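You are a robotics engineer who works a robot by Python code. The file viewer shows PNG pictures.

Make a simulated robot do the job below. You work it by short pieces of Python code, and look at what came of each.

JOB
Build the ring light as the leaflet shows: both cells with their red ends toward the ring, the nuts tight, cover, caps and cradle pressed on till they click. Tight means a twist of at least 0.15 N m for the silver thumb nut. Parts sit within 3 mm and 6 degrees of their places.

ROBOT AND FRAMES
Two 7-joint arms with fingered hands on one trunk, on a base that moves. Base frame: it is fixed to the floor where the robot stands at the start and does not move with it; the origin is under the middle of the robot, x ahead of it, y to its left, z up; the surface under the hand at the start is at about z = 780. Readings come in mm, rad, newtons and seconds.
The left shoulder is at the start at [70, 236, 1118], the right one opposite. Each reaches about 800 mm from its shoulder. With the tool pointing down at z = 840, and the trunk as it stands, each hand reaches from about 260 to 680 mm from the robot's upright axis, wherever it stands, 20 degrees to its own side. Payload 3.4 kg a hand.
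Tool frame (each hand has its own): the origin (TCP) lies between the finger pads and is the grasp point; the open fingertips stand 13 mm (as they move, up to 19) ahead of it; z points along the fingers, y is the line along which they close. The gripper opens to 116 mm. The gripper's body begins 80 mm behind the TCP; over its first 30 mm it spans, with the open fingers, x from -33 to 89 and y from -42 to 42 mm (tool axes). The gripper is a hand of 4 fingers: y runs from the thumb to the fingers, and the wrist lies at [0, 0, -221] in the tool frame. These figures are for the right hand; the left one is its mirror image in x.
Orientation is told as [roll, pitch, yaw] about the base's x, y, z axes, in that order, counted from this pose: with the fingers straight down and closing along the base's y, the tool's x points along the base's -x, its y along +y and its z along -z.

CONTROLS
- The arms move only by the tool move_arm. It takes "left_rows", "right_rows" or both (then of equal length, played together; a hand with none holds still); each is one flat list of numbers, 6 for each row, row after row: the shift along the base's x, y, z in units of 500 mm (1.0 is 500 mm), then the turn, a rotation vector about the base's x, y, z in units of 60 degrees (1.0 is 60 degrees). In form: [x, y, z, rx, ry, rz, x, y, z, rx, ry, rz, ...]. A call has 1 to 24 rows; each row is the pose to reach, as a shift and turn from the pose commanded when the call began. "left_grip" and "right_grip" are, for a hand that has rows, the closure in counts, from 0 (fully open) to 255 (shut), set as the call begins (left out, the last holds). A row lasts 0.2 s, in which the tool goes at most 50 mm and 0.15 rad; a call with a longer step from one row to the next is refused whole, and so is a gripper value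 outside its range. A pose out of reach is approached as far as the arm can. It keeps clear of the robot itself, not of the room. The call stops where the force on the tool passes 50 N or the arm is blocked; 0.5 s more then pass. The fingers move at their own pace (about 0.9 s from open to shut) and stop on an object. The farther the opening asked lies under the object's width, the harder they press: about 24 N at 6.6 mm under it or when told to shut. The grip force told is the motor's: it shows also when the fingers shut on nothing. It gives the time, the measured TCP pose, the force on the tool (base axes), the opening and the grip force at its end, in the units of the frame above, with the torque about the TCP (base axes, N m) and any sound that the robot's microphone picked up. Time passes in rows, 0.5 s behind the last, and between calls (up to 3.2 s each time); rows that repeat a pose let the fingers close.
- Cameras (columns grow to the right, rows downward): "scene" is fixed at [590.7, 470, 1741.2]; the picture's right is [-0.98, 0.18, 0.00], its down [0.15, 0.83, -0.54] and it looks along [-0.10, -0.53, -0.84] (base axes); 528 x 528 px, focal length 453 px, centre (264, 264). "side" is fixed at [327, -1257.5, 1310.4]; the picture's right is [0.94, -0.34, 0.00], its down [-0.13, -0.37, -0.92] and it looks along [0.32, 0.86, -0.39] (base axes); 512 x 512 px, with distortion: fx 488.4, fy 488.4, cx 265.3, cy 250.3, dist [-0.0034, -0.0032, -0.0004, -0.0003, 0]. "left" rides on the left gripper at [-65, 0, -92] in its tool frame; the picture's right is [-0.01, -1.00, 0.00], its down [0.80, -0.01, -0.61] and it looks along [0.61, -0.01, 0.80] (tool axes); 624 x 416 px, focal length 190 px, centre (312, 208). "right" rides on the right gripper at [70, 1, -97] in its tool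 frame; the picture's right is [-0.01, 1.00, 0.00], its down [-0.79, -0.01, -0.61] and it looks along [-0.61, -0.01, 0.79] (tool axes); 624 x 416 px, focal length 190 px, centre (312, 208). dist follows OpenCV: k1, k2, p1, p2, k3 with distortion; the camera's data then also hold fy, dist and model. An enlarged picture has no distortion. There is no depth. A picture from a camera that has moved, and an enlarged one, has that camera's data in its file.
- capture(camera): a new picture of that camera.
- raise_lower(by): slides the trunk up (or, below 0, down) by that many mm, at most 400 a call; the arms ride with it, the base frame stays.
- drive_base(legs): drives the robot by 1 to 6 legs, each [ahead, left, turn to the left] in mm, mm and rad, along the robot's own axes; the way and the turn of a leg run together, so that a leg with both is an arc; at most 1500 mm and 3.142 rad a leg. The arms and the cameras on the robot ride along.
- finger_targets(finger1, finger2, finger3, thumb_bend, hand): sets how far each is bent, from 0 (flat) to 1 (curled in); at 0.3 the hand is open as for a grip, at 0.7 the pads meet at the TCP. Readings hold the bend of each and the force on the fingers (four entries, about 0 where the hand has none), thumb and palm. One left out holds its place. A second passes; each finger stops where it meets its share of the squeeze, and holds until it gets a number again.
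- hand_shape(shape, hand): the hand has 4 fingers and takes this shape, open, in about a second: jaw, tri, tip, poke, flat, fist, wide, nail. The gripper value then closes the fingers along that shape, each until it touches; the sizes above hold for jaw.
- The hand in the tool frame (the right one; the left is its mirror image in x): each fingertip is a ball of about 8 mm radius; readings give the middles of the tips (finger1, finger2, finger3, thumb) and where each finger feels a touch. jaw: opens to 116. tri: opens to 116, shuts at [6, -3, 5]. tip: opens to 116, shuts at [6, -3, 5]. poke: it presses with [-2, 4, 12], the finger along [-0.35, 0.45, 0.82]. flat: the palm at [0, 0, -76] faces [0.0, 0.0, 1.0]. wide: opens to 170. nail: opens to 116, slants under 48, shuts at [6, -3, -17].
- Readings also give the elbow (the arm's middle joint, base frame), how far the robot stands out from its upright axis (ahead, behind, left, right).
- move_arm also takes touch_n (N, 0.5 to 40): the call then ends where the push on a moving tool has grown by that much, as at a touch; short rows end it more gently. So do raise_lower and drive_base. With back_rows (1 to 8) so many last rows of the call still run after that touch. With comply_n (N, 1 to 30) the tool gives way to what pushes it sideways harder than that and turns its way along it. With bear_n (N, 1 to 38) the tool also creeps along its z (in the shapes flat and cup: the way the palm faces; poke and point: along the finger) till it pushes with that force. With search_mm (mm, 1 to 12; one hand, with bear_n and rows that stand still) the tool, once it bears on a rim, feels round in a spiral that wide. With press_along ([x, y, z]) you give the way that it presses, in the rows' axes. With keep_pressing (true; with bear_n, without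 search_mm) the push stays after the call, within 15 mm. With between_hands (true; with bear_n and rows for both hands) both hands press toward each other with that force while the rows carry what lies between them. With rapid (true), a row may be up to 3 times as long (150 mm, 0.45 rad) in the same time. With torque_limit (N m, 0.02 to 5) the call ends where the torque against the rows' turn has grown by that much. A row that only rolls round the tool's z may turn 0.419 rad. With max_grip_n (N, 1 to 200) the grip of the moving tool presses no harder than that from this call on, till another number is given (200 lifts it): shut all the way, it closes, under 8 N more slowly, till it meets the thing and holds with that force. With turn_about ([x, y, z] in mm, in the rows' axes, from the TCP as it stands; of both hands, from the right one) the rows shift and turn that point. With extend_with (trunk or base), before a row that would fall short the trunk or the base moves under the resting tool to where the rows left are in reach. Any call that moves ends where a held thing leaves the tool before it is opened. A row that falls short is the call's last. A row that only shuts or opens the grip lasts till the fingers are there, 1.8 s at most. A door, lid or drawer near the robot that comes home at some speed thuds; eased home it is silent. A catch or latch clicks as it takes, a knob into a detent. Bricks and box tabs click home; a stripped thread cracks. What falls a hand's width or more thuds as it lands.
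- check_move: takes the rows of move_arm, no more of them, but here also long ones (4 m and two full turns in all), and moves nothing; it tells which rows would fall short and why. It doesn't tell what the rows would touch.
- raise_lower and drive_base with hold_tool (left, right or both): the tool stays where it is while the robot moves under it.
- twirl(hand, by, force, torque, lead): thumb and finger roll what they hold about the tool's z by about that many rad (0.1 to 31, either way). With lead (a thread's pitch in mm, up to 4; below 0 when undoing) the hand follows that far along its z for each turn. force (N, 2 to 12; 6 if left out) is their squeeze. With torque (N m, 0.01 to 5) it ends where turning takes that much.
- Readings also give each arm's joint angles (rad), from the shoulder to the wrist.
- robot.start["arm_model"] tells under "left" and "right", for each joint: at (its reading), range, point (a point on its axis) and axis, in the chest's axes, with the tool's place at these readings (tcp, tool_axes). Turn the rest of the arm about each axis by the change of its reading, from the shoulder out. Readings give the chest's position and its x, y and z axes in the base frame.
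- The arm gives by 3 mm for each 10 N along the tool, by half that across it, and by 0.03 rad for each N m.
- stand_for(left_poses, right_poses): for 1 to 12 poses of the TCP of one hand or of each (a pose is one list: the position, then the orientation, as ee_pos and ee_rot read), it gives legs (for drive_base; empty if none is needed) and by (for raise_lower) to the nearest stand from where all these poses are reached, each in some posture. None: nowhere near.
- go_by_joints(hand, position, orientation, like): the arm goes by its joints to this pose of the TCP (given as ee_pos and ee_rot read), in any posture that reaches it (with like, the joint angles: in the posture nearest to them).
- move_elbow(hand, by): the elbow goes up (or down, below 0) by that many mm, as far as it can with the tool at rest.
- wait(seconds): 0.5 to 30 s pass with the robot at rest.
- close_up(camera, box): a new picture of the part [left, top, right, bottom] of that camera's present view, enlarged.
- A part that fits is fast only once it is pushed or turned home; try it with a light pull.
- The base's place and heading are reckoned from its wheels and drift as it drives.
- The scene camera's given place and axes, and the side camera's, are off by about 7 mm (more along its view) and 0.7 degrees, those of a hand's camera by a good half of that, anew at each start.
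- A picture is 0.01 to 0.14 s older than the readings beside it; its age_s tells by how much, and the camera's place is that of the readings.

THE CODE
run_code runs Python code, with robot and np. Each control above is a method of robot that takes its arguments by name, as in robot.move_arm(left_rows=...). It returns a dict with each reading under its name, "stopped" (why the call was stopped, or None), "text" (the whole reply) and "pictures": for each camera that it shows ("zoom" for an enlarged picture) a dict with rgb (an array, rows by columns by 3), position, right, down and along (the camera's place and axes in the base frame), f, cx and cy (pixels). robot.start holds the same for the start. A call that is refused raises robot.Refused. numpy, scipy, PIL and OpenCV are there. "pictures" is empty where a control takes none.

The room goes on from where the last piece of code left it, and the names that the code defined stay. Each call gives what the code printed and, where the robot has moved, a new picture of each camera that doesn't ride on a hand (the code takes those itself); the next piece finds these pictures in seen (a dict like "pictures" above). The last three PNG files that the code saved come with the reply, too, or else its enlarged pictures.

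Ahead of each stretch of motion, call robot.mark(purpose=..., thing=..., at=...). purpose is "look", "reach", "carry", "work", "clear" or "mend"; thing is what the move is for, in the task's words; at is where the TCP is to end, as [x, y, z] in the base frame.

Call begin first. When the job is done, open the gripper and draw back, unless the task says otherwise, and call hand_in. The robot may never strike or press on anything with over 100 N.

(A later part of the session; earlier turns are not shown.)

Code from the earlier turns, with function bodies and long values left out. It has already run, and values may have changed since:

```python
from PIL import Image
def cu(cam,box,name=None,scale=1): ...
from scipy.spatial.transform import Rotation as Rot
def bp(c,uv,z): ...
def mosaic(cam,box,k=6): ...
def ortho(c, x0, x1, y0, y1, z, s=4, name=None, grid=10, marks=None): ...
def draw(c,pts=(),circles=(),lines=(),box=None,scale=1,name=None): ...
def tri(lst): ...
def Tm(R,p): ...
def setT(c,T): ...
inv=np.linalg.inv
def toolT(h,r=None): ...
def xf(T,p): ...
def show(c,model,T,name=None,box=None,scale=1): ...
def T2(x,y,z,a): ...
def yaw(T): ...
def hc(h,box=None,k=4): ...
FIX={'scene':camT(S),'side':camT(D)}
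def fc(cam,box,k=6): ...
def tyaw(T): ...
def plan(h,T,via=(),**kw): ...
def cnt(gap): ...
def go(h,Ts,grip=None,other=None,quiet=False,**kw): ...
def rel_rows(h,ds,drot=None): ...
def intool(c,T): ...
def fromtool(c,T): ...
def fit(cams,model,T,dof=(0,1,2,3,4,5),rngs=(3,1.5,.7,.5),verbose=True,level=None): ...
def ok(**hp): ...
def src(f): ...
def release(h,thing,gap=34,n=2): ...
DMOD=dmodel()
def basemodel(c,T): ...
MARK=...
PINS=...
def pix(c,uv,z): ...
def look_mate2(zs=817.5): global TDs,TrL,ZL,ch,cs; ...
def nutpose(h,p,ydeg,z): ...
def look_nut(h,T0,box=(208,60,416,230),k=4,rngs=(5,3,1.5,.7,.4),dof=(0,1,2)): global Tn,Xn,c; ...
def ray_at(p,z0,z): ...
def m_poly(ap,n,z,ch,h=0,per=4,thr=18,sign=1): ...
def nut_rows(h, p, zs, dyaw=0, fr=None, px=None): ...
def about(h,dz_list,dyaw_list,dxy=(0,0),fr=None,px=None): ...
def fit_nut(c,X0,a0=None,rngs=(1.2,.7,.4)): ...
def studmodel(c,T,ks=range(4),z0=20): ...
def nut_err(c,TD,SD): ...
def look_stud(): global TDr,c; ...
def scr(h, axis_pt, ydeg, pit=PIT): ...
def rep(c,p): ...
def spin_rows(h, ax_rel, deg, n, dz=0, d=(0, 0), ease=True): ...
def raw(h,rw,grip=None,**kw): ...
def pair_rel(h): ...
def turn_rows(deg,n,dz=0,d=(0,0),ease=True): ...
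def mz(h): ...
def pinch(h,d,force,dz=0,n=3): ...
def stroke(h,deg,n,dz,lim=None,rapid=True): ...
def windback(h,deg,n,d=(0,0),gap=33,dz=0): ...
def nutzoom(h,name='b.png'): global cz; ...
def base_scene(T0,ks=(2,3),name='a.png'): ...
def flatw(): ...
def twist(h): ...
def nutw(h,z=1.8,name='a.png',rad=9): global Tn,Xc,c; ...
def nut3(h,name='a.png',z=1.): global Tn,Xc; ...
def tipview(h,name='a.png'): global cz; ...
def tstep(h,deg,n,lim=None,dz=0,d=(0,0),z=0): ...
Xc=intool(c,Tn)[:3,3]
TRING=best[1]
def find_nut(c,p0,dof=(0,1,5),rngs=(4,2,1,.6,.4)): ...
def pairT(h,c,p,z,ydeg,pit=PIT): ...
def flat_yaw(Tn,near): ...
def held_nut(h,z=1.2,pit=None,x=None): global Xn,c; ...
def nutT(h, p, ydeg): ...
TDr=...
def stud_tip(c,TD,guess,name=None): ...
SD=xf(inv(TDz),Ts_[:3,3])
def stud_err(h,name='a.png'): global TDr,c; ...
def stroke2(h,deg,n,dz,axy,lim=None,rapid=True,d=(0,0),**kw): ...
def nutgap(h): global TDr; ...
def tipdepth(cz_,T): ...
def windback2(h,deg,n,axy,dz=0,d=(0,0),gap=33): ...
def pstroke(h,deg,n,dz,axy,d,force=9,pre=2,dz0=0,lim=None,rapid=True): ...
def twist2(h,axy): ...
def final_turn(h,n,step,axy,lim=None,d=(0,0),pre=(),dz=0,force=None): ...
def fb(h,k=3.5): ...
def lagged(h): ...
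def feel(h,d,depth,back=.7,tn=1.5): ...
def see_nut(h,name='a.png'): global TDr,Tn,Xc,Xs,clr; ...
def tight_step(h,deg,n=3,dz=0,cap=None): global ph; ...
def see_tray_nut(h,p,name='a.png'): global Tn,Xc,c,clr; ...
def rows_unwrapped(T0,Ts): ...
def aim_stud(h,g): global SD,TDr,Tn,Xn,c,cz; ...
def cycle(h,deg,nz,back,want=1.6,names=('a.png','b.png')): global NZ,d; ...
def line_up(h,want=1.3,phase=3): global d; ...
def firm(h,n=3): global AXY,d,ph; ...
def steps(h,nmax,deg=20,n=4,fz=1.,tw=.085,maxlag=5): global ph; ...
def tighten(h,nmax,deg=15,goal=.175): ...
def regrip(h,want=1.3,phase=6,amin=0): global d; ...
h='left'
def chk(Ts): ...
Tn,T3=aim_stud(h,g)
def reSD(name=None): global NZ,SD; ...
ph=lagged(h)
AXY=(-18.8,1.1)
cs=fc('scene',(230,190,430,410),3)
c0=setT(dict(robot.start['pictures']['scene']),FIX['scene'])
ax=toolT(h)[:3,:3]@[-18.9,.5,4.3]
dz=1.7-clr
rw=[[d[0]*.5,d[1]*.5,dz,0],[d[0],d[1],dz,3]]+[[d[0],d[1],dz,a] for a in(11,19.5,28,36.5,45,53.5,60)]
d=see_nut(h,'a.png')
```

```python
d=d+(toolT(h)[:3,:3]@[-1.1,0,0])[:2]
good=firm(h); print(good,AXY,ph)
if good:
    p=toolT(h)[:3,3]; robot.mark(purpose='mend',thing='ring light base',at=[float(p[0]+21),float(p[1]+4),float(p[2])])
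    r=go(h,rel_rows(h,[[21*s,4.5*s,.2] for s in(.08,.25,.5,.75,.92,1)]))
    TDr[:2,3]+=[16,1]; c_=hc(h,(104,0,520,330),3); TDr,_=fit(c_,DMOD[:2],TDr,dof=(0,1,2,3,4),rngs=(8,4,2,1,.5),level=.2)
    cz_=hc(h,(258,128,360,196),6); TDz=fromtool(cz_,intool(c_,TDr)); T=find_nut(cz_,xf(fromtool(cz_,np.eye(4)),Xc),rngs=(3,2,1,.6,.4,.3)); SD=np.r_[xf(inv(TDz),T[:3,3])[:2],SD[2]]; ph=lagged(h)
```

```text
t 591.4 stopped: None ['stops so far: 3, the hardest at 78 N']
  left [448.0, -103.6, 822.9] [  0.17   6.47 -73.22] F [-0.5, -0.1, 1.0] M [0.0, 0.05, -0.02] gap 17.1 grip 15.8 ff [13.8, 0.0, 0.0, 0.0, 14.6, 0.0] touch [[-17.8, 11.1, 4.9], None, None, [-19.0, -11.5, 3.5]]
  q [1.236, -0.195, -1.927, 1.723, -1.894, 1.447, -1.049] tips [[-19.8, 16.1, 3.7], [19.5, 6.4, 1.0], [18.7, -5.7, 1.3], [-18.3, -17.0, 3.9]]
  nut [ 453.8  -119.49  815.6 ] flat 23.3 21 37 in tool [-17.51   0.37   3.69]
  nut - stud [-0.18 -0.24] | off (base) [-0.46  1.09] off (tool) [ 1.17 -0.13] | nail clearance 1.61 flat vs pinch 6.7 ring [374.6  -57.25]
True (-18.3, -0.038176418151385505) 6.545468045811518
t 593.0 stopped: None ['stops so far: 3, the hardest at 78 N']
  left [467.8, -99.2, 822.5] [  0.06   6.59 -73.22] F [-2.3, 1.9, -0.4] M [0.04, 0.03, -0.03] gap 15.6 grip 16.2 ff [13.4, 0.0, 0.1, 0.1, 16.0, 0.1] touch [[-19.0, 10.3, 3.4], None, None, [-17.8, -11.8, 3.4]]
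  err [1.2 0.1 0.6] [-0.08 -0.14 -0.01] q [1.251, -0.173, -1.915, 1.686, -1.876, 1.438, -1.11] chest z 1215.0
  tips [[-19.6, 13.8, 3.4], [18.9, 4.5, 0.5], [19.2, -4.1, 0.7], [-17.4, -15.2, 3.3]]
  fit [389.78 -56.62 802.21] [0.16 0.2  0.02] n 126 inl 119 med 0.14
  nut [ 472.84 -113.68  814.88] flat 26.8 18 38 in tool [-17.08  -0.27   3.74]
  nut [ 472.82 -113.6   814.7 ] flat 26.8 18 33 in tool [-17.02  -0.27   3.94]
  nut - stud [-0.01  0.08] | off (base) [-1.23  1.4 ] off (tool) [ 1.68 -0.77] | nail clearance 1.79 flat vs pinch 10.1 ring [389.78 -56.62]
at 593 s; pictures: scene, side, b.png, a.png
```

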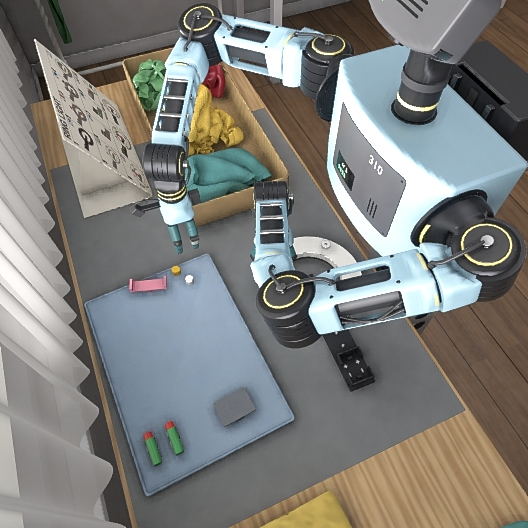

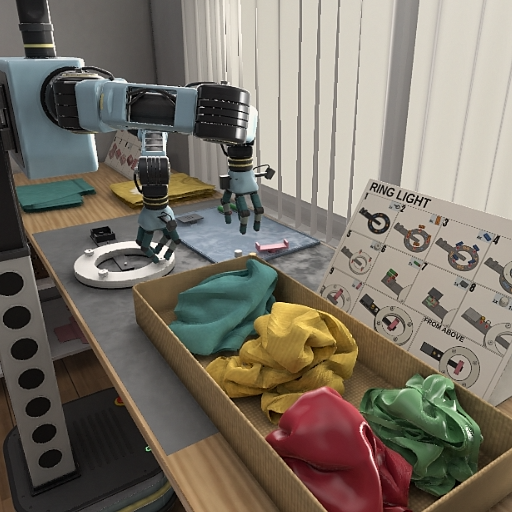

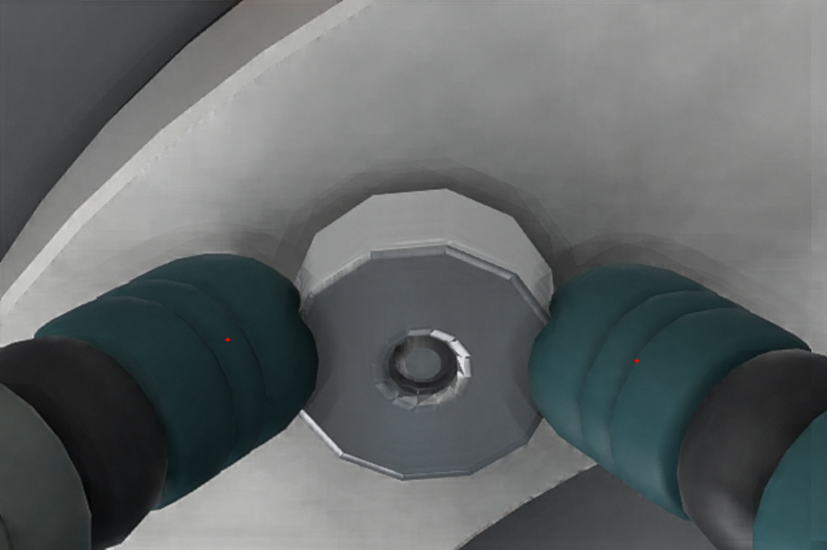

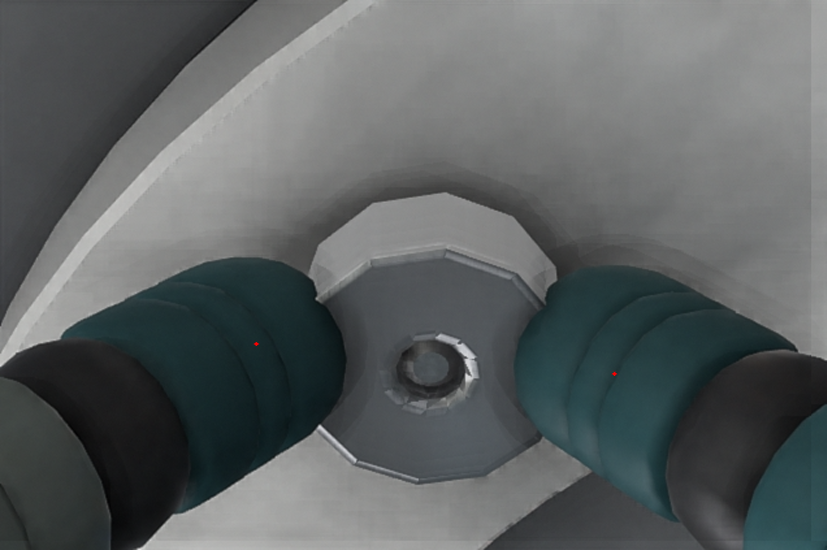

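```python
robot.mark(purpose='work',thing='silver thumb nut',at=[474,-96,822])
d=d*.6
r=regrip(h,want=1.5,phase=6)
```

```text
t 594.6 stopped: None ['stops so far: 3, the hardest at 78 N']
  left [465.9, -97.6, 821.5] [  0.06   6.47 -68.93] F [0.1, 0.3, 0.0] M [-0.01, -0.02, -0.03] gap 29.9 grip 0.1 ff [0.0, 0.0, 0.1, 0.0, 0.0, 0.0] touch None
  q [1.246, -0.166, -1.908, 1.693, -1.876, 1.442, -1.038] tips [[-18.4, 23.9, 5.2], [17.4, 22.6, 4.8], [19.2, -22.7, 4.2], [-17.3, -23.6, 4.9]]
  nut [ 472.69 -113.95  813.88] flat 26.7 24 47 in tool [-18.21  -0.48   4.51]
  nut - stud [-0.02  0.25] | off (base) [-1.12  0.18] off (tool) [ 0.57 -0.98] | nail clearance 2.5 flat vs pinch 5.7 ring [389.63 -57.15]
at 595 s; pictures: scene, side, a.png
```

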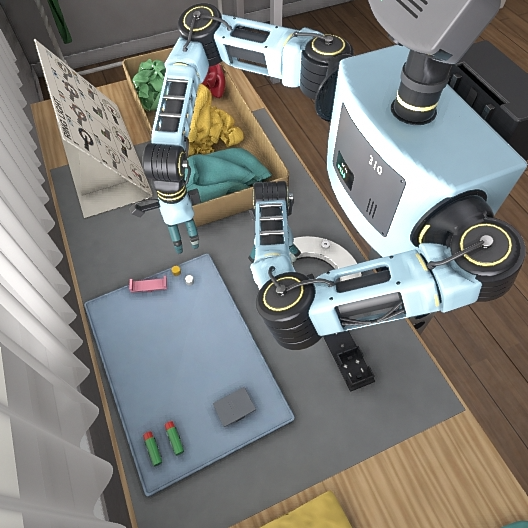

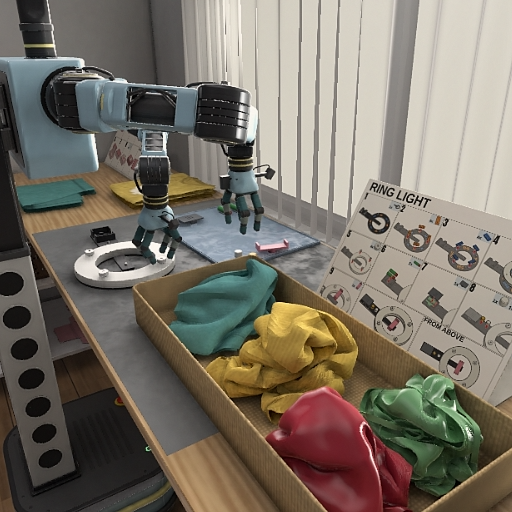

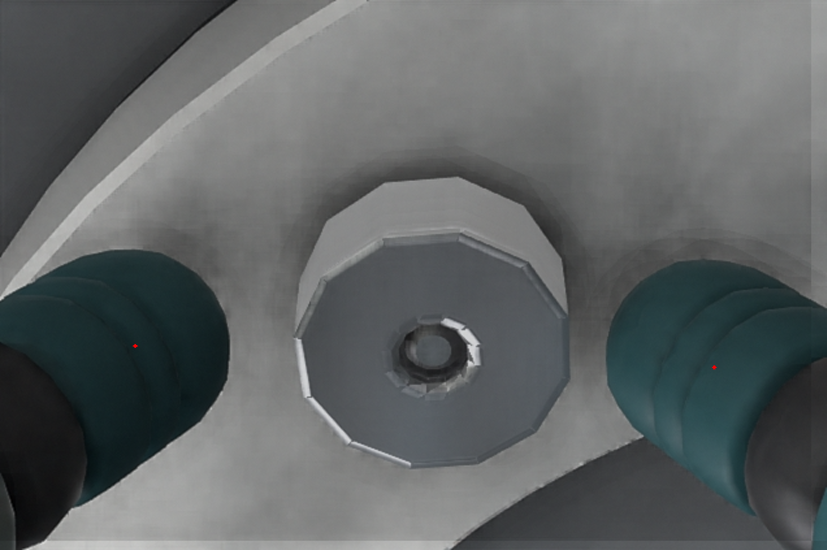

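```python
def firm2(h,dz):
    global d,ph,AXY
    r=raw(h,[d[0]*.6/500,d[1]*.6/500,dz/500,0,0,0]*3,grip=cnt(9),max_grip_n=16); d=see_nut(h,'b.png'); ph=((np.degrees(yaw(Tn)-tyaw(toolT(h)))+15)%30-15)
    tips=np.array(r[h+'_fingertips']); AXY=(float(np.clip(Xc[0]-.3,-19.5,-18.3)),float((tips[[0,3],1].mean()+Xc[1])/2)); return tips[0,1]-tips[3,1]>30.5 and abs(Xc[0]+18.7)<1.5
good=firm2(h,-.7); print(good,AXY,ph)
if good: r=tight_step(h,16,n=4,dz=float(np.clip(1.4-clr,-.7,.3)),cap=23)
```

```text
t 596.0 stopped: None ['stops so far: 3, the hardest at 78 N']
  left [466.1, -98.1, 822.1] [ -0.06   6.59 -69.1 ] F [-0.6, -2.2, -0.6] M [0.03, -0.04, -0.03] gap 16.6 grip 16.1 ff [15.7, 0.0, 0.1, 0.0, 16.0, 0.0] touch [[-18.1, 11.5, 4.2], None, None, [-18.5, -11.7, 4.6]]
  q [1.244, -0.166, -1.911, 1.691, -1.88, 1.44, -1.04] tips [[-18.1, 16.7, 4.8], [18.8, 4.8, 1.0], [19.9, -6.0, 1.4], [-18.2, -17.3, 3.7]]
  nut [ 473.41 -115.22  815.08] flat 26.9 21 36 in tool [-18.15   0.23   3.14]
  nut - stud [0.13 0.24] | off (base) [-0.42  0.35] off (tool) [ 0.47 -0.27] | nail clearance 1.13 flat vs pinch 6.1 ring [390.22 -58.41]
True (-18.45382842274491, -0.032619269062502454) 6.022685949129311
t 597.2 stopped: None ['stops so far: 3, the hardest at 78 N']
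  left [469.5, -97.4, 822.4] [  0.     6.7  -84.57] F [-0.1, -0.5, -0.5] M [0.03, -0.06, 0.24] gap 16.6 grip 23.1 ff [22.5, 0.0, 0.0, 0.1, 22.4, 0.0] touch [[-18.6, 10.9, 4.4], None, None, [-18.1, -11.7, 3.3]]
  q [1.278, -0.188, -1.936, 1.689, -1.871, 1.422, -1.286] tips [[-18.1, 16.7, 4.8], [19.5, 3.7, 0.4], [19.9, -6.0, 1.4], [-19.1, -14.9, 3.9]]
  nut [ 473.   -115.28  814.57] flat 23.3 21 43 in tool [-18.37   0.38   3.2 ]
  nut - stud [-0.78 -1.07] | off (base) [-0.14  0.25] off (tool) [ 0.26 -0.12] | nail clearance 1.21 flat vs pinch -11.9 ring [390.72 -57.15]
  TWIST 0.243 turned 15.5 LAG 11.9 yaw -84.6 Ftool [-0.54 -0.15  0.44]
at 597 s; pictures: scene, side, b.png, a.png
```

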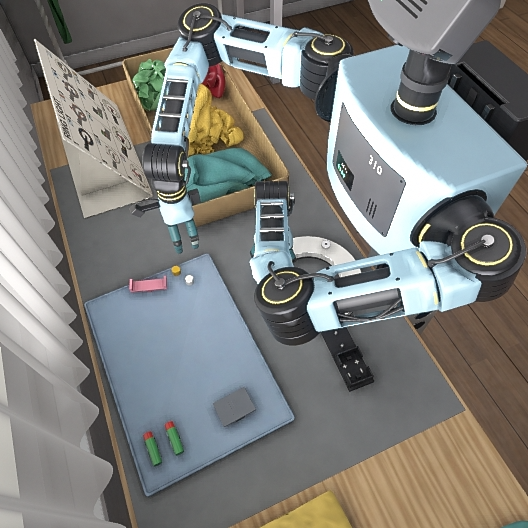

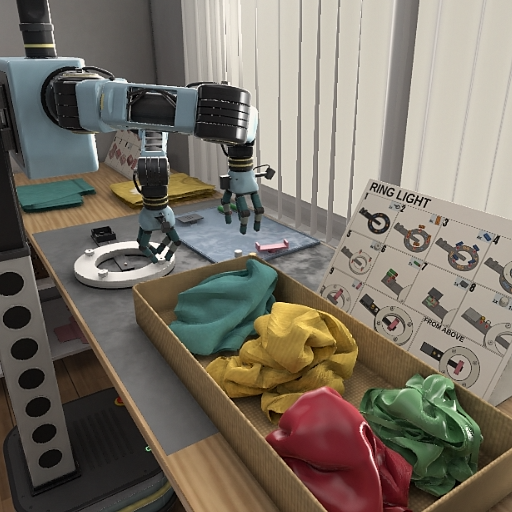

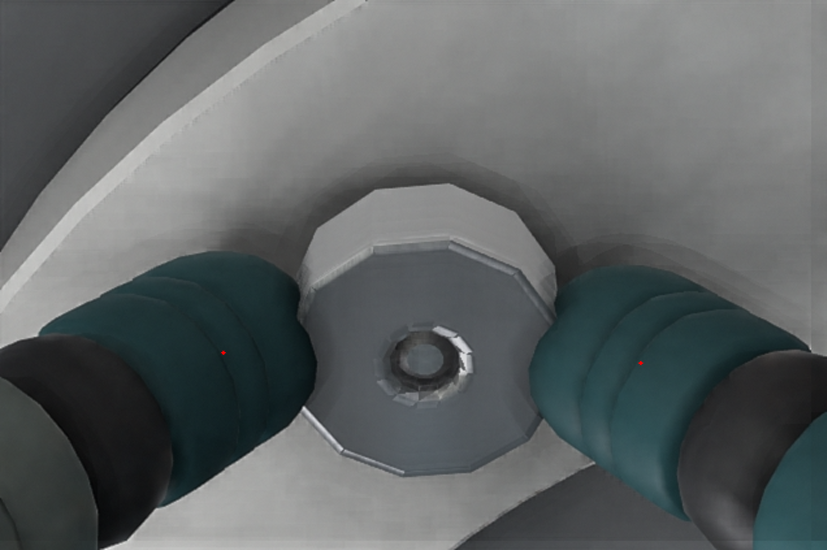

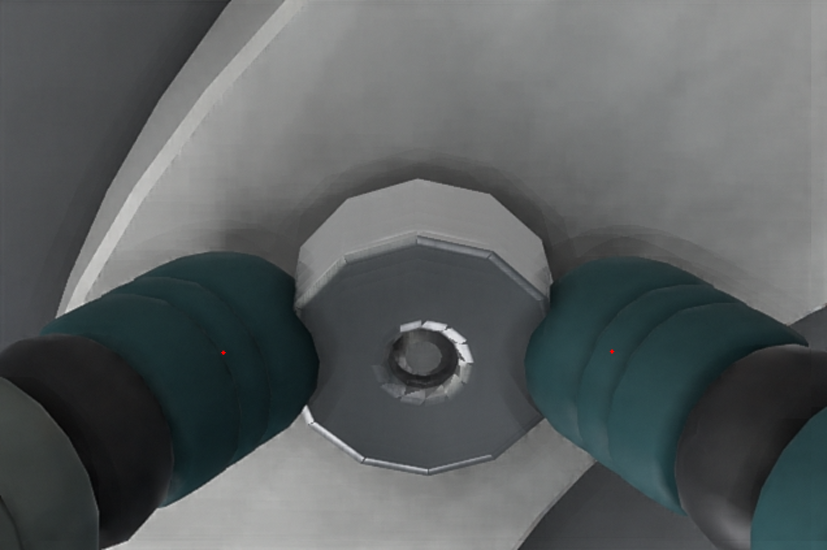

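```python
m=mosaic('side',(310,230,512,400),6); Image.fromarray(m['rgb'].astype(np.uint8)).save('a.png'); print(m['rgb'].shape)
```

```text
(1022, 1214, 3)
at 597 s; pictures: a.png
```

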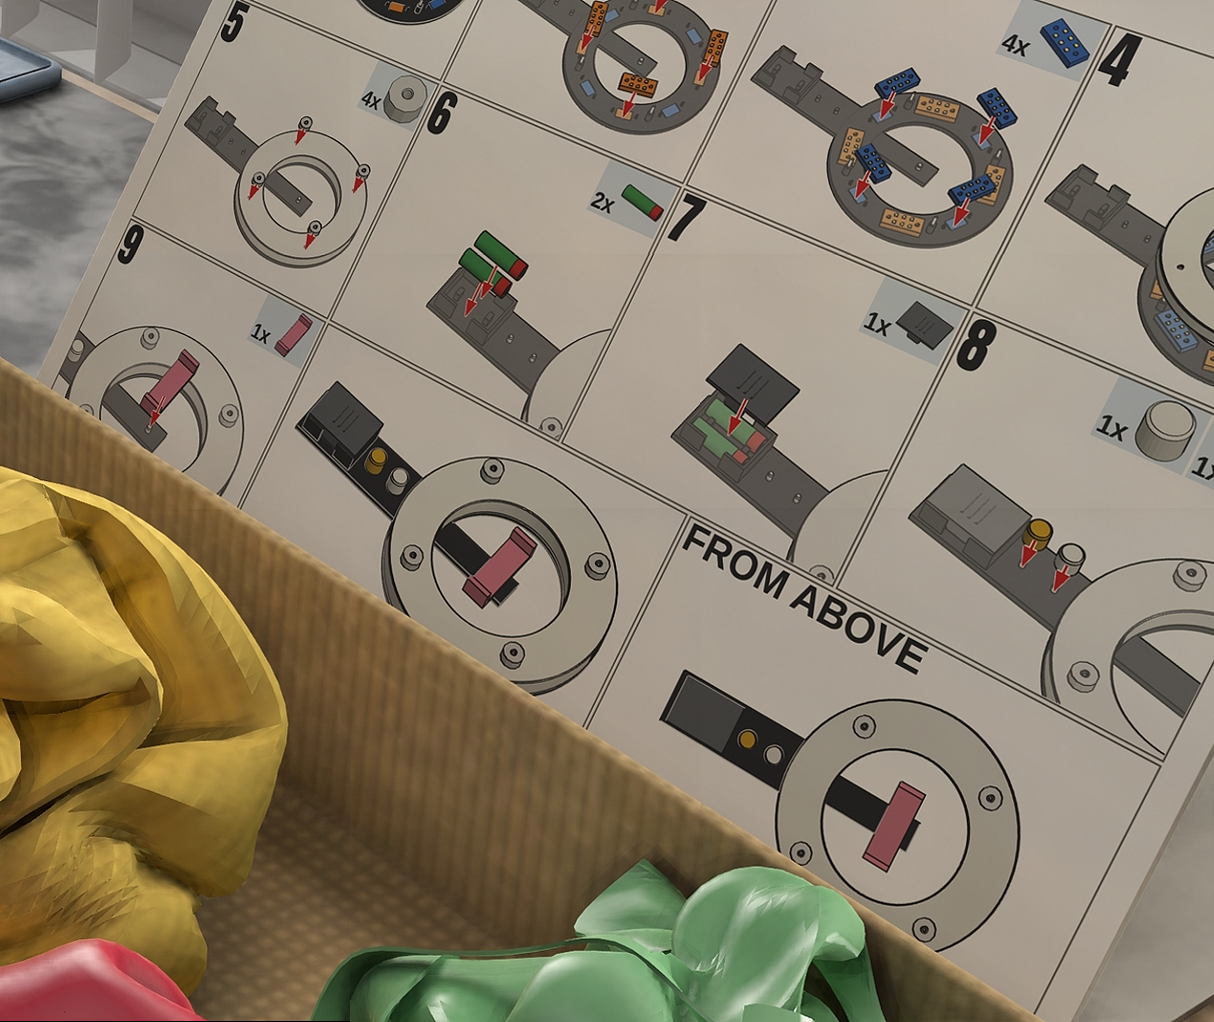

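```python
cs=fc('scene',(320,330,390,400),6); Image.fromarray(np.clip(255*(cs['rgb']/255.)**.55,0,255).astype(np.uint8)).resize((980,980),Image.LANCZOS).save('a.png')
cd=fc('side',(80,215,130,255),6); Image.fromarray(np.clip(255*(cd['rgb']/255.)**.55,0,255).astype(np.uint8)).resize((1000,800),Image.LANCZOS).save('b.png')
c3=fc('side',(215,195,275,245),6); Image.fromarray(c3['rgb'].astype(np.uint8)).resize((960,800),Image.LANCZOS).save('c.png')
print(TRING[:3,3],np.degrees(yaw(TRING)))
print([(g_['ch'],g_['h'],len(g_['p']),g_['p'].mean(0).round(1)) for g_ in MARK]); print([(g_['ch'],g_['h'],len(g_['p']),g_['p'].mean(0).round(1)) for g_ in PINS])
```

```text
[386.29 -60.05 784.9 ] 99.70800759061703
[('lum', 0, 20, array([243.3,  14.6,   0. ])), ('lum', 0, 18, array([222.1,  14.6,   0. ])), ('lum', 0, 18, array([222.1,  14.6,   0. ])), ('lum', 0, 20, array([243.3, -14.6,   0. ])), ('lum', 0, 18, array([222.1, -14.6,   0. ])), ('lum', 0, 18, array([222.1, -14.6,   0. ]))]
[('lum', 0, 24, array([-0. , -0. ,  6.2])), ('lum', 0, 24, array([144. ,  -0. ,   6.2])), ('lum', 0, 24, array([177. ,  -0. ,   6.2]))]
at 597 s; pictures: a.png, b.png, c.png
```

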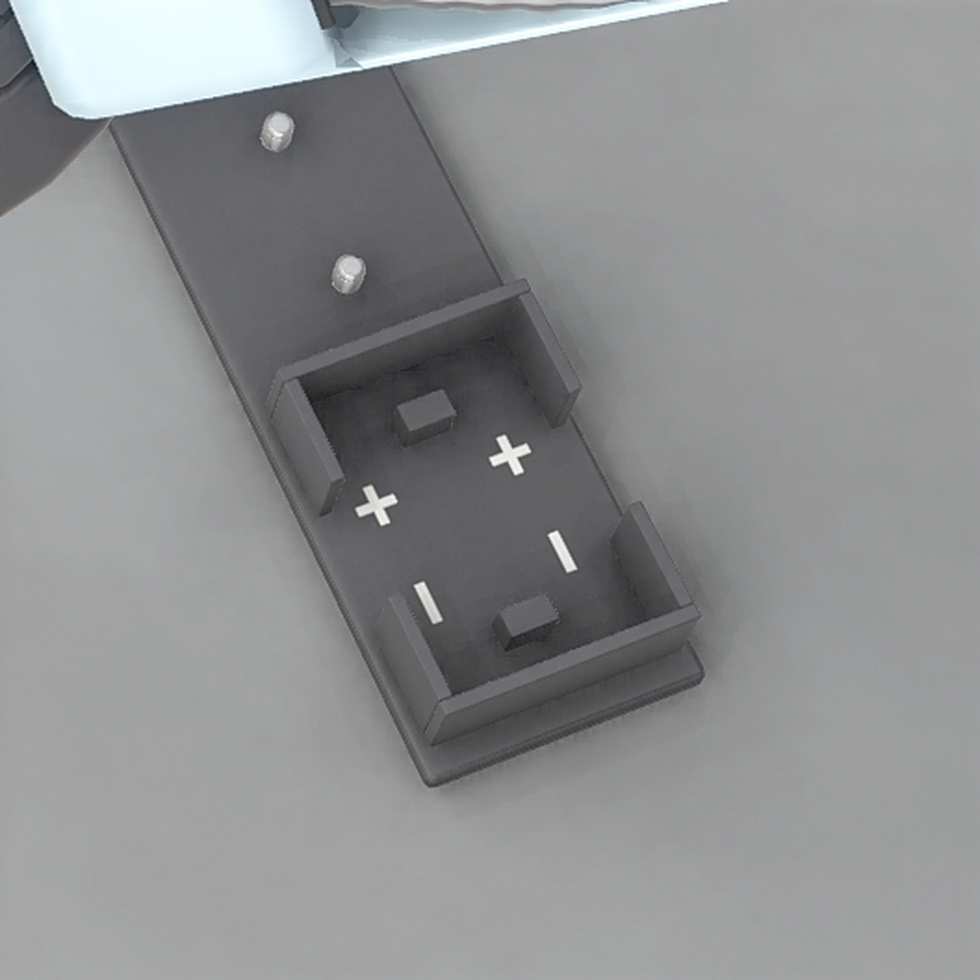

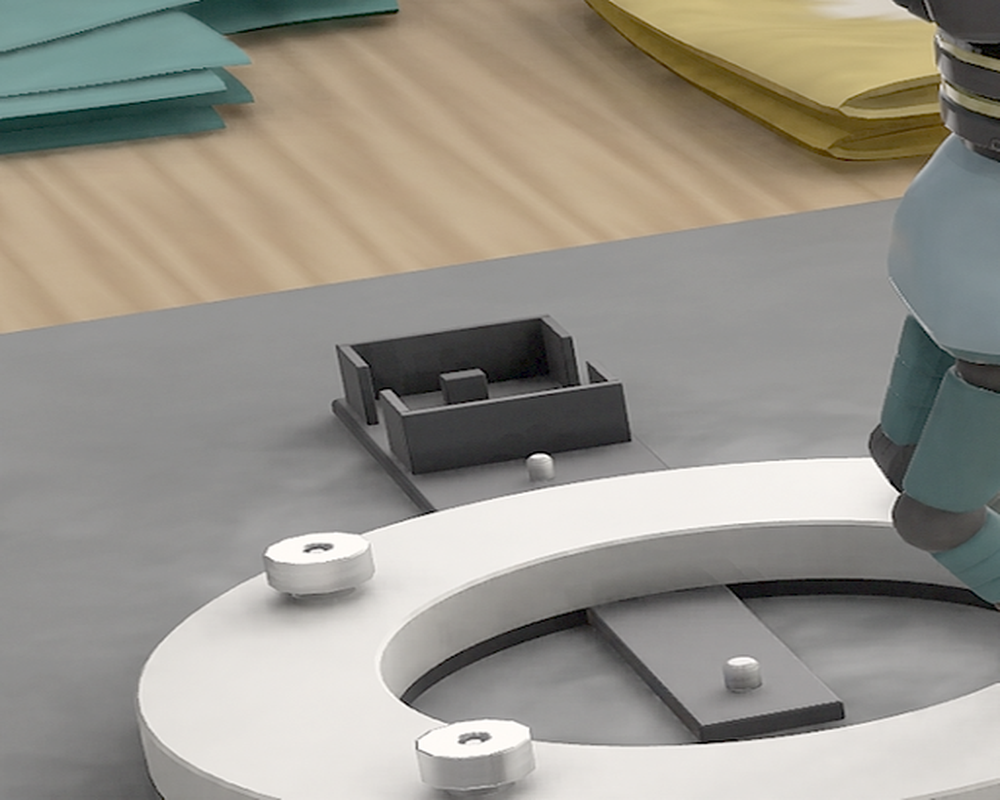

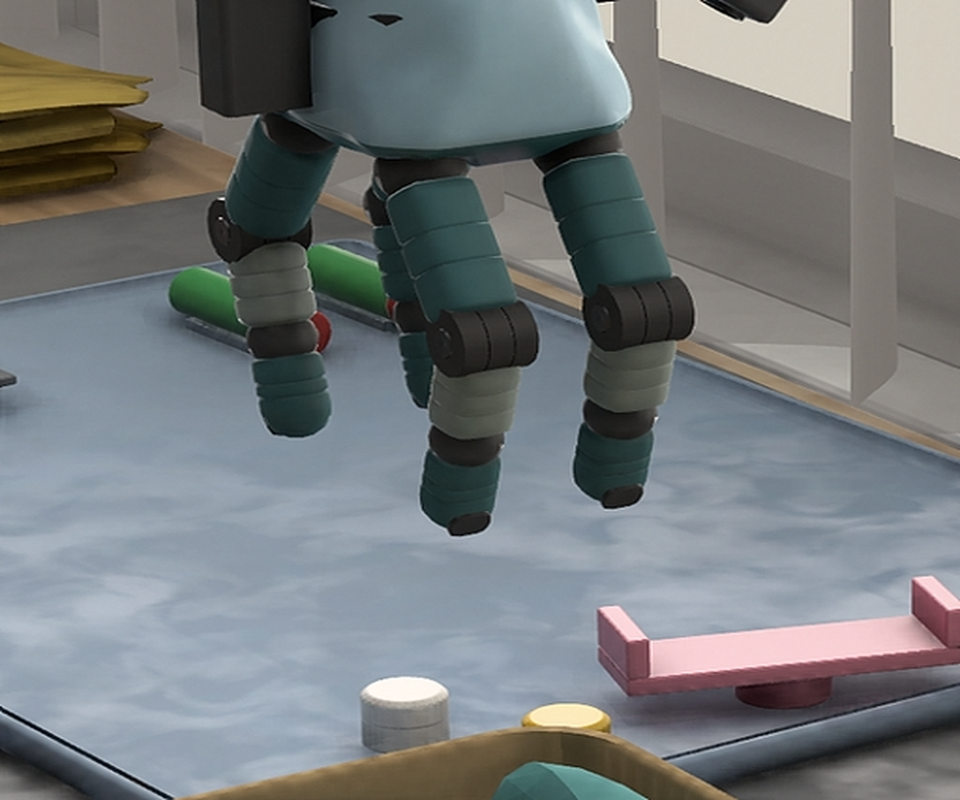

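```python
T=T2(390.5,-57.3,784.9,np.radians(100.3))
T,_=fit(cs,MARK+PINS[1:],T,dof=(0,1,5),rngs=(5,3,2,1,.5)); show(cs,MARK+PINS[1:],T,'a.png',scale=2)
TRING=T.copy(); Ti=inv(T)
sa=cs['rgb'].shape[1]/980; sb=cd['rgb'].shape[1]/1000; print(cs['rgb'].shape,cd['rgb'].shape)
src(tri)
A={'e1':(283,368),'e2':(526,280),'e1i':(287,379),'e2i':(530,291),'w1':(331,483),'w1i':(344,478),'w2i':(568,391),'w2':(581,386),'w3':(390,597),'w3i':(402,593),'w4i':(627,506),'w4':(640,501),'f1i':(440,702),'f2i':(694,603),'f1':(445,713),'f2':(700,614)}
for z in(804,805,806):
    print(z,{k:xf(Ti,bp(cs,np.array(v)*sa,z))[:2].round(1).tolist() for k,v in A.items()})
for k,v in {'b1':(430,741),'b2':(686,644),'b3':(272,418),'b4':(320,514),'b5':(564,424),'b6':(403,445),'b7':(452,427),'b8':(503,651),'b9':(551,633)}.items(): print(k,xf(Ti,bp(cs,np.array(v)*sa,784.9)).round(1))
for z in(792,794,796):
    print(z,[xf(Ti,bp(cs,np.array(v)*sa,z))[:2].round(1).tolist() for v in[(397,402),(445,389),(456,409),(406,426),(500,610),(548,594),(558,614),(509,632)]])
```

```text
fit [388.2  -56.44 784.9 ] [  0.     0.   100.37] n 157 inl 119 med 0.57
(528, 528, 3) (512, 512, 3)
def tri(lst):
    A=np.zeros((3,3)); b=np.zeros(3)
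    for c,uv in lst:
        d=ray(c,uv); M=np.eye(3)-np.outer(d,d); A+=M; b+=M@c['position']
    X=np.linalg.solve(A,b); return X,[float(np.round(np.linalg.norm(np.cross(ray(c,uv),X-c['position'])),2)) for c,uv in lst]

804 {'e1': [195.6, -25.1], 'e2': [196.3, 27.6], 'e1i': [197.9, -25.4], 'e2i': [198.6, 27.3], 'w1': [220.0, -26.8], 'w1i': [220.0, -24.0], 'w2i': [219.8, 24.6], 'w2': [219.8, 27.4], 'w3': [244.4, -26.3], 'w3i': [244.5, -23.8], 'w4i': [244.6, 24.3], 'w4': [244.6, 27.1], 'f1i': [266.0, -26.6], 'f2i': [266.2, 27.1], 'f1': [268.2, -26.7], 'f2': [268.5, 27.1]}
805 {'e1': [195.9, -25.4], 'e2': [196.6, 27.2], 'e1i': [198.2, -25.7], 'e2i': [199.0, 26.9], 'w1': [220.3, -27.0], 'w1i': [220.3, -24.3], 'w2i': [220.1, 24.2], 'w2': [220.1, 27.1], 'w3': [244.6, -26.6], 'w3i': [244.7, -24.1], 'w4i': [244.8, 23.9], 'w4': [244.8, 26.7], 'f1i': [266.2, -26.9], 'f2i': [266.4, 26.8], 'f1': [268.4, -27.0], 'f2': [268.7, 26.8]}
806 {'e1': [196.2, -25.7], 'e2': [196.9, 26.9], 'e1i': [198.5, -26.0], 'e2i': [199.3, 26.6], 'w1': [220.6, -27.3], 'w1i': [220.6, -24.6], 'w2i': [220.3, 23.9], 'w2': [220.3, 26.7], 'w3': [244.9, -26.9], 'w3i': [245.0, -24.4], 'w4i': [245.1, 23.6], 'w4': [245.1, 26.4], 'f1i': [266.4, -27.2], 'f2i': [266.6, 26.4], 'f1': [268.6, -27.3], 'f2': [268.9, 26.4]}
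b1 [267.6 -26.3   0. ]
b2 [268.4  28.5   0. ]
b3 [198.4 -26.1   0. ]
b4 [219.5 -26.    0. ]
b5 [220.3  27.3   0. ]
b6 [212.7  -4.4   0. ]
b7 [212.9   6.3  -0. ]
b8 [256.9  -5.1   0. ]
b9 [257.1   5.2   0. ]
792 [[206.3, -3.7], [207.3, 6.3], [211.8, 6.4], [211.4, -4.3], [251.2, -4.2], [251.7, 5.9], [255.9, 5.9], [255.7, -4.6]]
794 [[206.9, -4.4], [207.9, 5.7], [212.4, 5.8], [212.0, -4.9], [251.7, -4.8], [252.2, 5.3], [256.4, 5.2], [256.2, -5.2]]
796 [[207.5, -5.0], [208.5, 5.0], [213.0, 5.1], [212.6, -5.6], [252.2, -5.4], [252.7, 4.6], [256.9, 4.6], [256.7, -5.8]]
at 597 s; pictures: a.png
```

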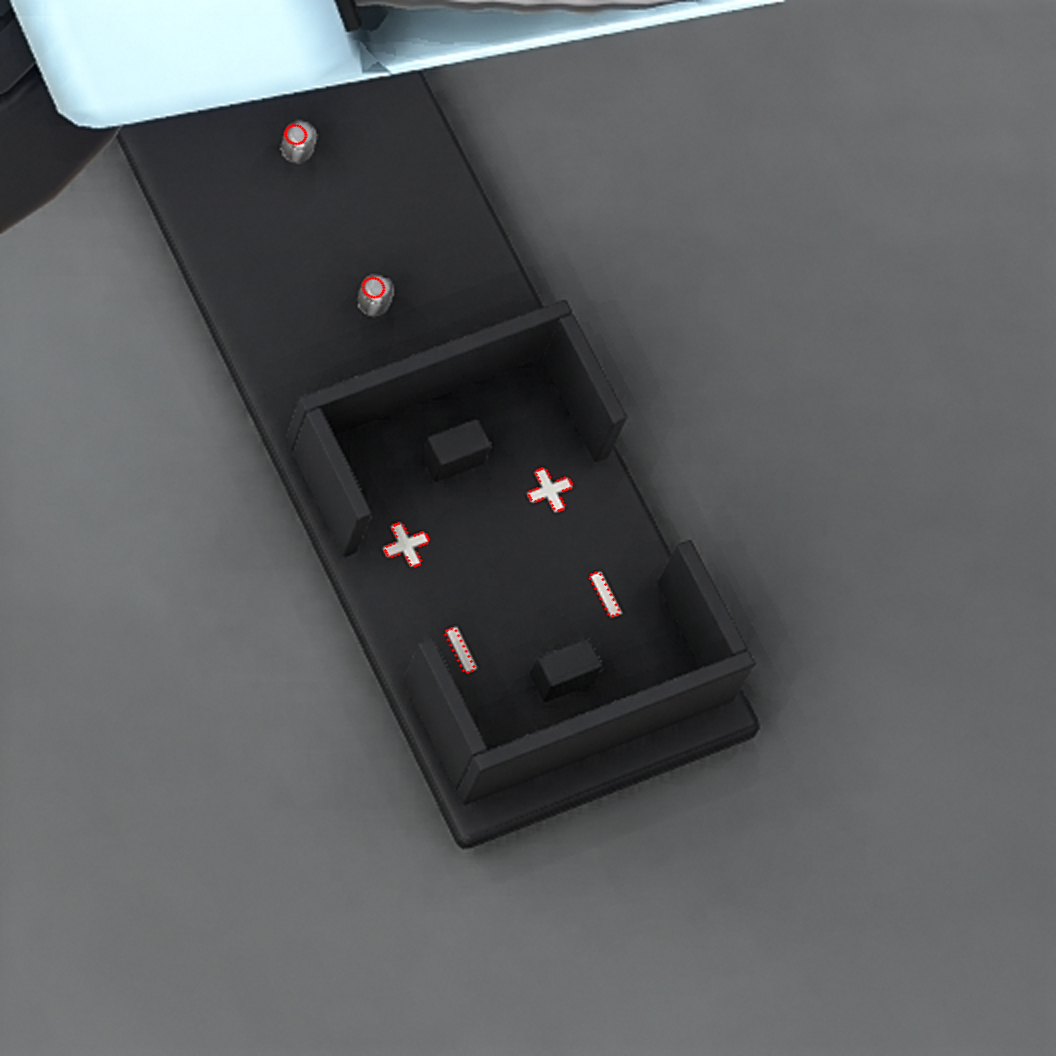

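```python
BX=232.6
def cellT(p,ydeg,roll=0,pit=6.5,h='left'):
    # near pair's middle at p; roll>0 leans the wrist toward tool +y side's world direction (yaw+90)
    T=scr(h,p,ydeg,pit); u=np.array([np.cos(np.radians(ydeg)),np.sin(np.radians(ydeg)),0]); R=Rot.from_rotvec(-u*np.radians(roll)).as_matrix()
    return Tm(R@T[:3,:3],np.array(p)+R@(T[:3,3]-p))
sl1=xf(TRING,np.array([BX,14.7,11.])); sl2=xf(TRING,np.array([BX,-14.7,18.])); print(sl1,sl2)
T=cellT(sl2,-79.6,15); print('wrist',xf(T,np.array([0,0,-221.])))
for dz in(0,40,70,100,130):
    o=np.array([0,0,dz])
    print(dz,'far',ok(left=[cellT(np.array([783,259,798.5])-o,-75)])[:90],'| near',ok(left=[cellT(np.array([740,247,798.5])-o,-75)])[:90])
    for nm,T in(('s1',cellT(sl1-o,-79.6)),('s1 up',cellT(sl1-o+[0,0,45],-79.6)),('s2',cellT(sl2-o,-79.6,15)),('s2 up',cellT(sl2-o+[0,0,45],-79.6,15))):
        print('    ',nm,ok(left=[cellT(np.array([550,200,880])-o,-77),T])[:140])
```

```text
[331.87 169.71 795.9 ] [360.79 175.01 802.9 ]
wrist [ 419.43  179.03 1021.23]
0 far ok | near ok
     s1 left hand would fall short: row 2 (row 2: joint 4 at its end (1 is at the shoulder); short by 71.0 mm and 0.017 rad; the last pose is in rea
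     s1 up left hand would fall short: row 2 (row 2: joint 4 at its end (1 is at the shoulder); short by 101.0 mm and 0.017 rad; the last pose is in re
     s2 ok
     s2 up ok
40 far left hand would fall short: row 1 (row 1: the arm is stretched; short by 22.0 mm and 0.0 r | near ok
     s1 ok
     s1 up left hand would fall short: row 2 (row 2: joint 4 at its end (1 is at the shoulder); short by 56.0 mm and 0.017 rad; the last pose is in rea
     s2 ok
     s2 up ok
70 far left hand would fall short: row 1 (row 1: the arm is stretched; short by 38.0 mm and 0.017 | near ok
     s1 ok
     s1 up ok
     s2 ok
     s2 up ok
100 far left hand would fall short: row 1 (row 1: the arm is stretched; short by 57.0 mm and 0.017 | near left hand would fall short: row 1 (row 1: the arm is stretched; short by 4.0 mm and 0.0 ra
     s1 ok
     s1 up ok
     s2 ok
     s2 up ok
130 far left hand would fall short: row 1 (row 1: the arm is stretched; short by 77.0 mm and 0.035 | near left hand would fall short: row 1 (row 1: the arm is stretched; short by 25.0 mm and 0.0 r
     s1 ok
     s1 up ok
     s2 ok
     s2 up ok
at 597 s; pictures: scene, side
```

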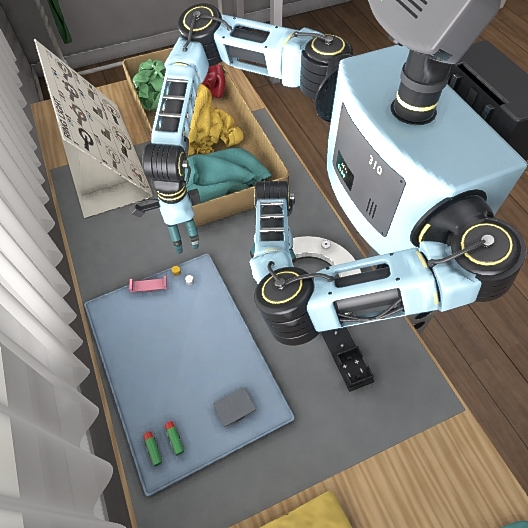

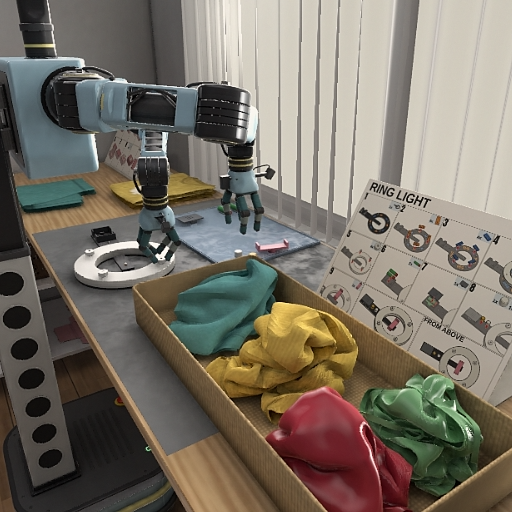

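```python
CF=np.array([783.,259.]); CN=np.array([740.,247.])
p0=toolT(h)[:3,3]; Th=cellT(np.array([*CF,836.]),-75)
P=plan(h,Th,via=[p0+[0,0,58],Th[:3,3]+[-45,-55,22]],v=42,rwin=(.2,.9)); print(len(P),ok(left=P))
release(h,'silver thumb nut',gap=30,n=2)
robot.mark(purpose='reach',thing='cell',at=[778,277,804])
r=go(h,P)
c=hc(h,(156,20,468,300),3); draw(c,name='a.png')
```

```text
15 ok
gap 28.5
t 602.7 stopped: None ['stops so far: 3, the hardest at 78 N']
  left [776.2, 276.9, 845.9] [ -0.06   6.47 -75.23] F [0.4, 1.0, 0.0] M [0.0, -0.02, 0.02] gap 29.1 grip 0.1 ff [0.1, 0.0, 0.0, 0.0, 0.1, 0.0] touch None
  err [ 1.94 -0.16 -3.48] [ 0.04 -0.05  0.22] q [1.363, 0.248, -1.745, 0.66, -1.621, 1.323, -2.642] chest z 1215.2
  tips [[-19.7, 22.7, 4.7], [20.0, 23.5, 4.1], [19.5, -22.2, 3.6], [-17.6, -23.7, 4.6]]
at 603 s; pictures: scene, side, a.png
```

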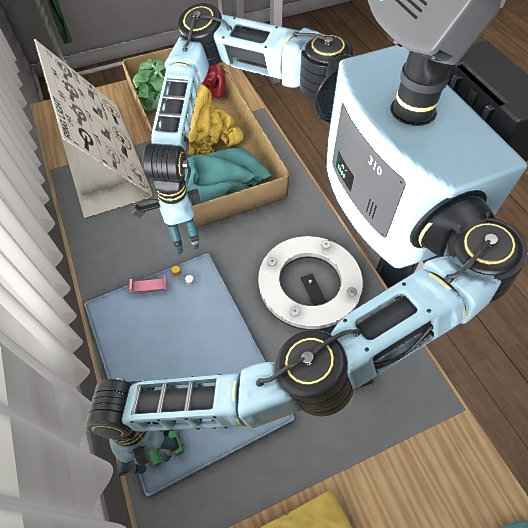

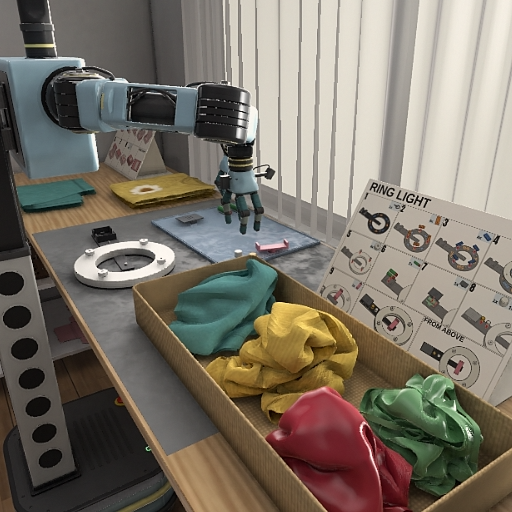

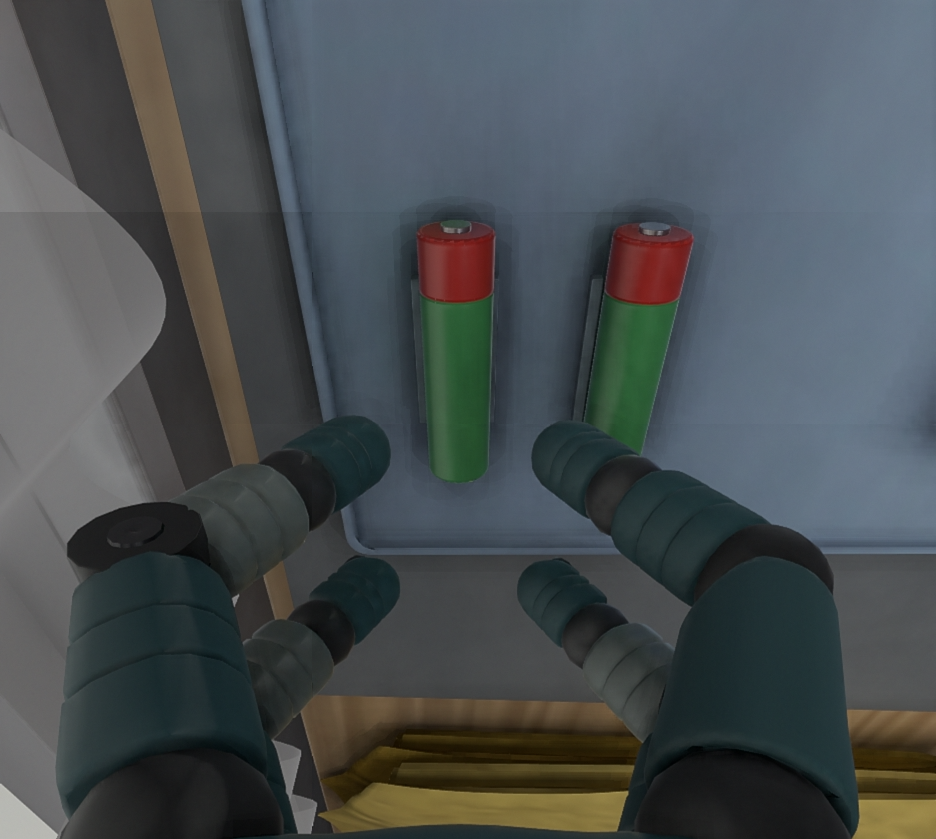

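```python
def m_cell(c,T,L=64.,r=9.,Lr=12.,xs=None,ends=True):
    o=xf(inv(T),c['position']); a0=np.arctan2(o[2],o[1]); b=np.arccos(r/np.hypot(o[1],o[2])); out=[]
    xs=np.linspace(-L/2+2,L/2-2,24) if xs is None else xs
    for s in(-1,1):
        n=np.array([0,np.cos(a0+s*b),np.sin(a0+s*b)]); out.append(dict(p=np.array([[x,0,0] for x in xs])+n*r,n=np.tile(n,(len(xs),1)),t=np.tile([1.,0,0],(len(xs),1)),ch='any',h=0,thr=14))
    def arc(x,rr,f):
        a=a0+np.linspace(-f,f,13)*b; return dict(p=np.stack([np.full_like(a,x),rr*np.cos(a),rr*np.sin(a)],1),n=np.tile([1.,0,0],(13,1)),t=np.stack([0*a,-np.sin(a),np.cos(a)],1),ch='any',h=0,thr=14)
    out.append(arc(L/2-Lr,r,.8))
    if ends: out.append(arc(-L/2+.5,r,.8))
    return out
cz=hc(h,(280,80,400,190),6)
Tc=T2(*CF,796.4,np.radians(-75)); 
Tc,_=fit(cz,m_cell(cz,Tc),Tc,dof=(0,1,5),rngs=(5,3,2,1))
Tc3,_=fit(cz,m_cell(cz,Tc),Tc,dof=(0,1,2,5),rngs=(1,.6,.4))
show(cz,m_cell(cz,Tc3),Tc3,'a.png',scale=1.5)
for z in(780,820,860): print(z,[bp(c,np.array(v,float),z).round(0).tolist() for v in[(165,290),(190,330),(225,330)]])
cs=fc('scene',(30,330,200,528),3); ortho(cs,720,960,150,360,800,s=3,name='b.png',grid=20)
```

```text
fit [785.59 260.16 796.4 ] [  0.     0.   -74.45] n 69 inl 49 med 0.33
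  fit [785.53 260.44 795.61] [  0.     0.   -74.46] n 62 inl 49 med 0.14
780 [[865.0, 267.0, 780.0], [859.0, 276.0, 780.0], [850.0, 274.0, 780.0]]
820 [[849.0, 249.0, 820.0], [845.0, 256.0, 820.0], [838.0, 254.0, 820.0]]
860 [[833.0, 231.0, 860.0], [830.0, 236.0, 860.0], [826.0, 235.0, 860.0]]
at 603 s; pictures: a.png, b.png
```

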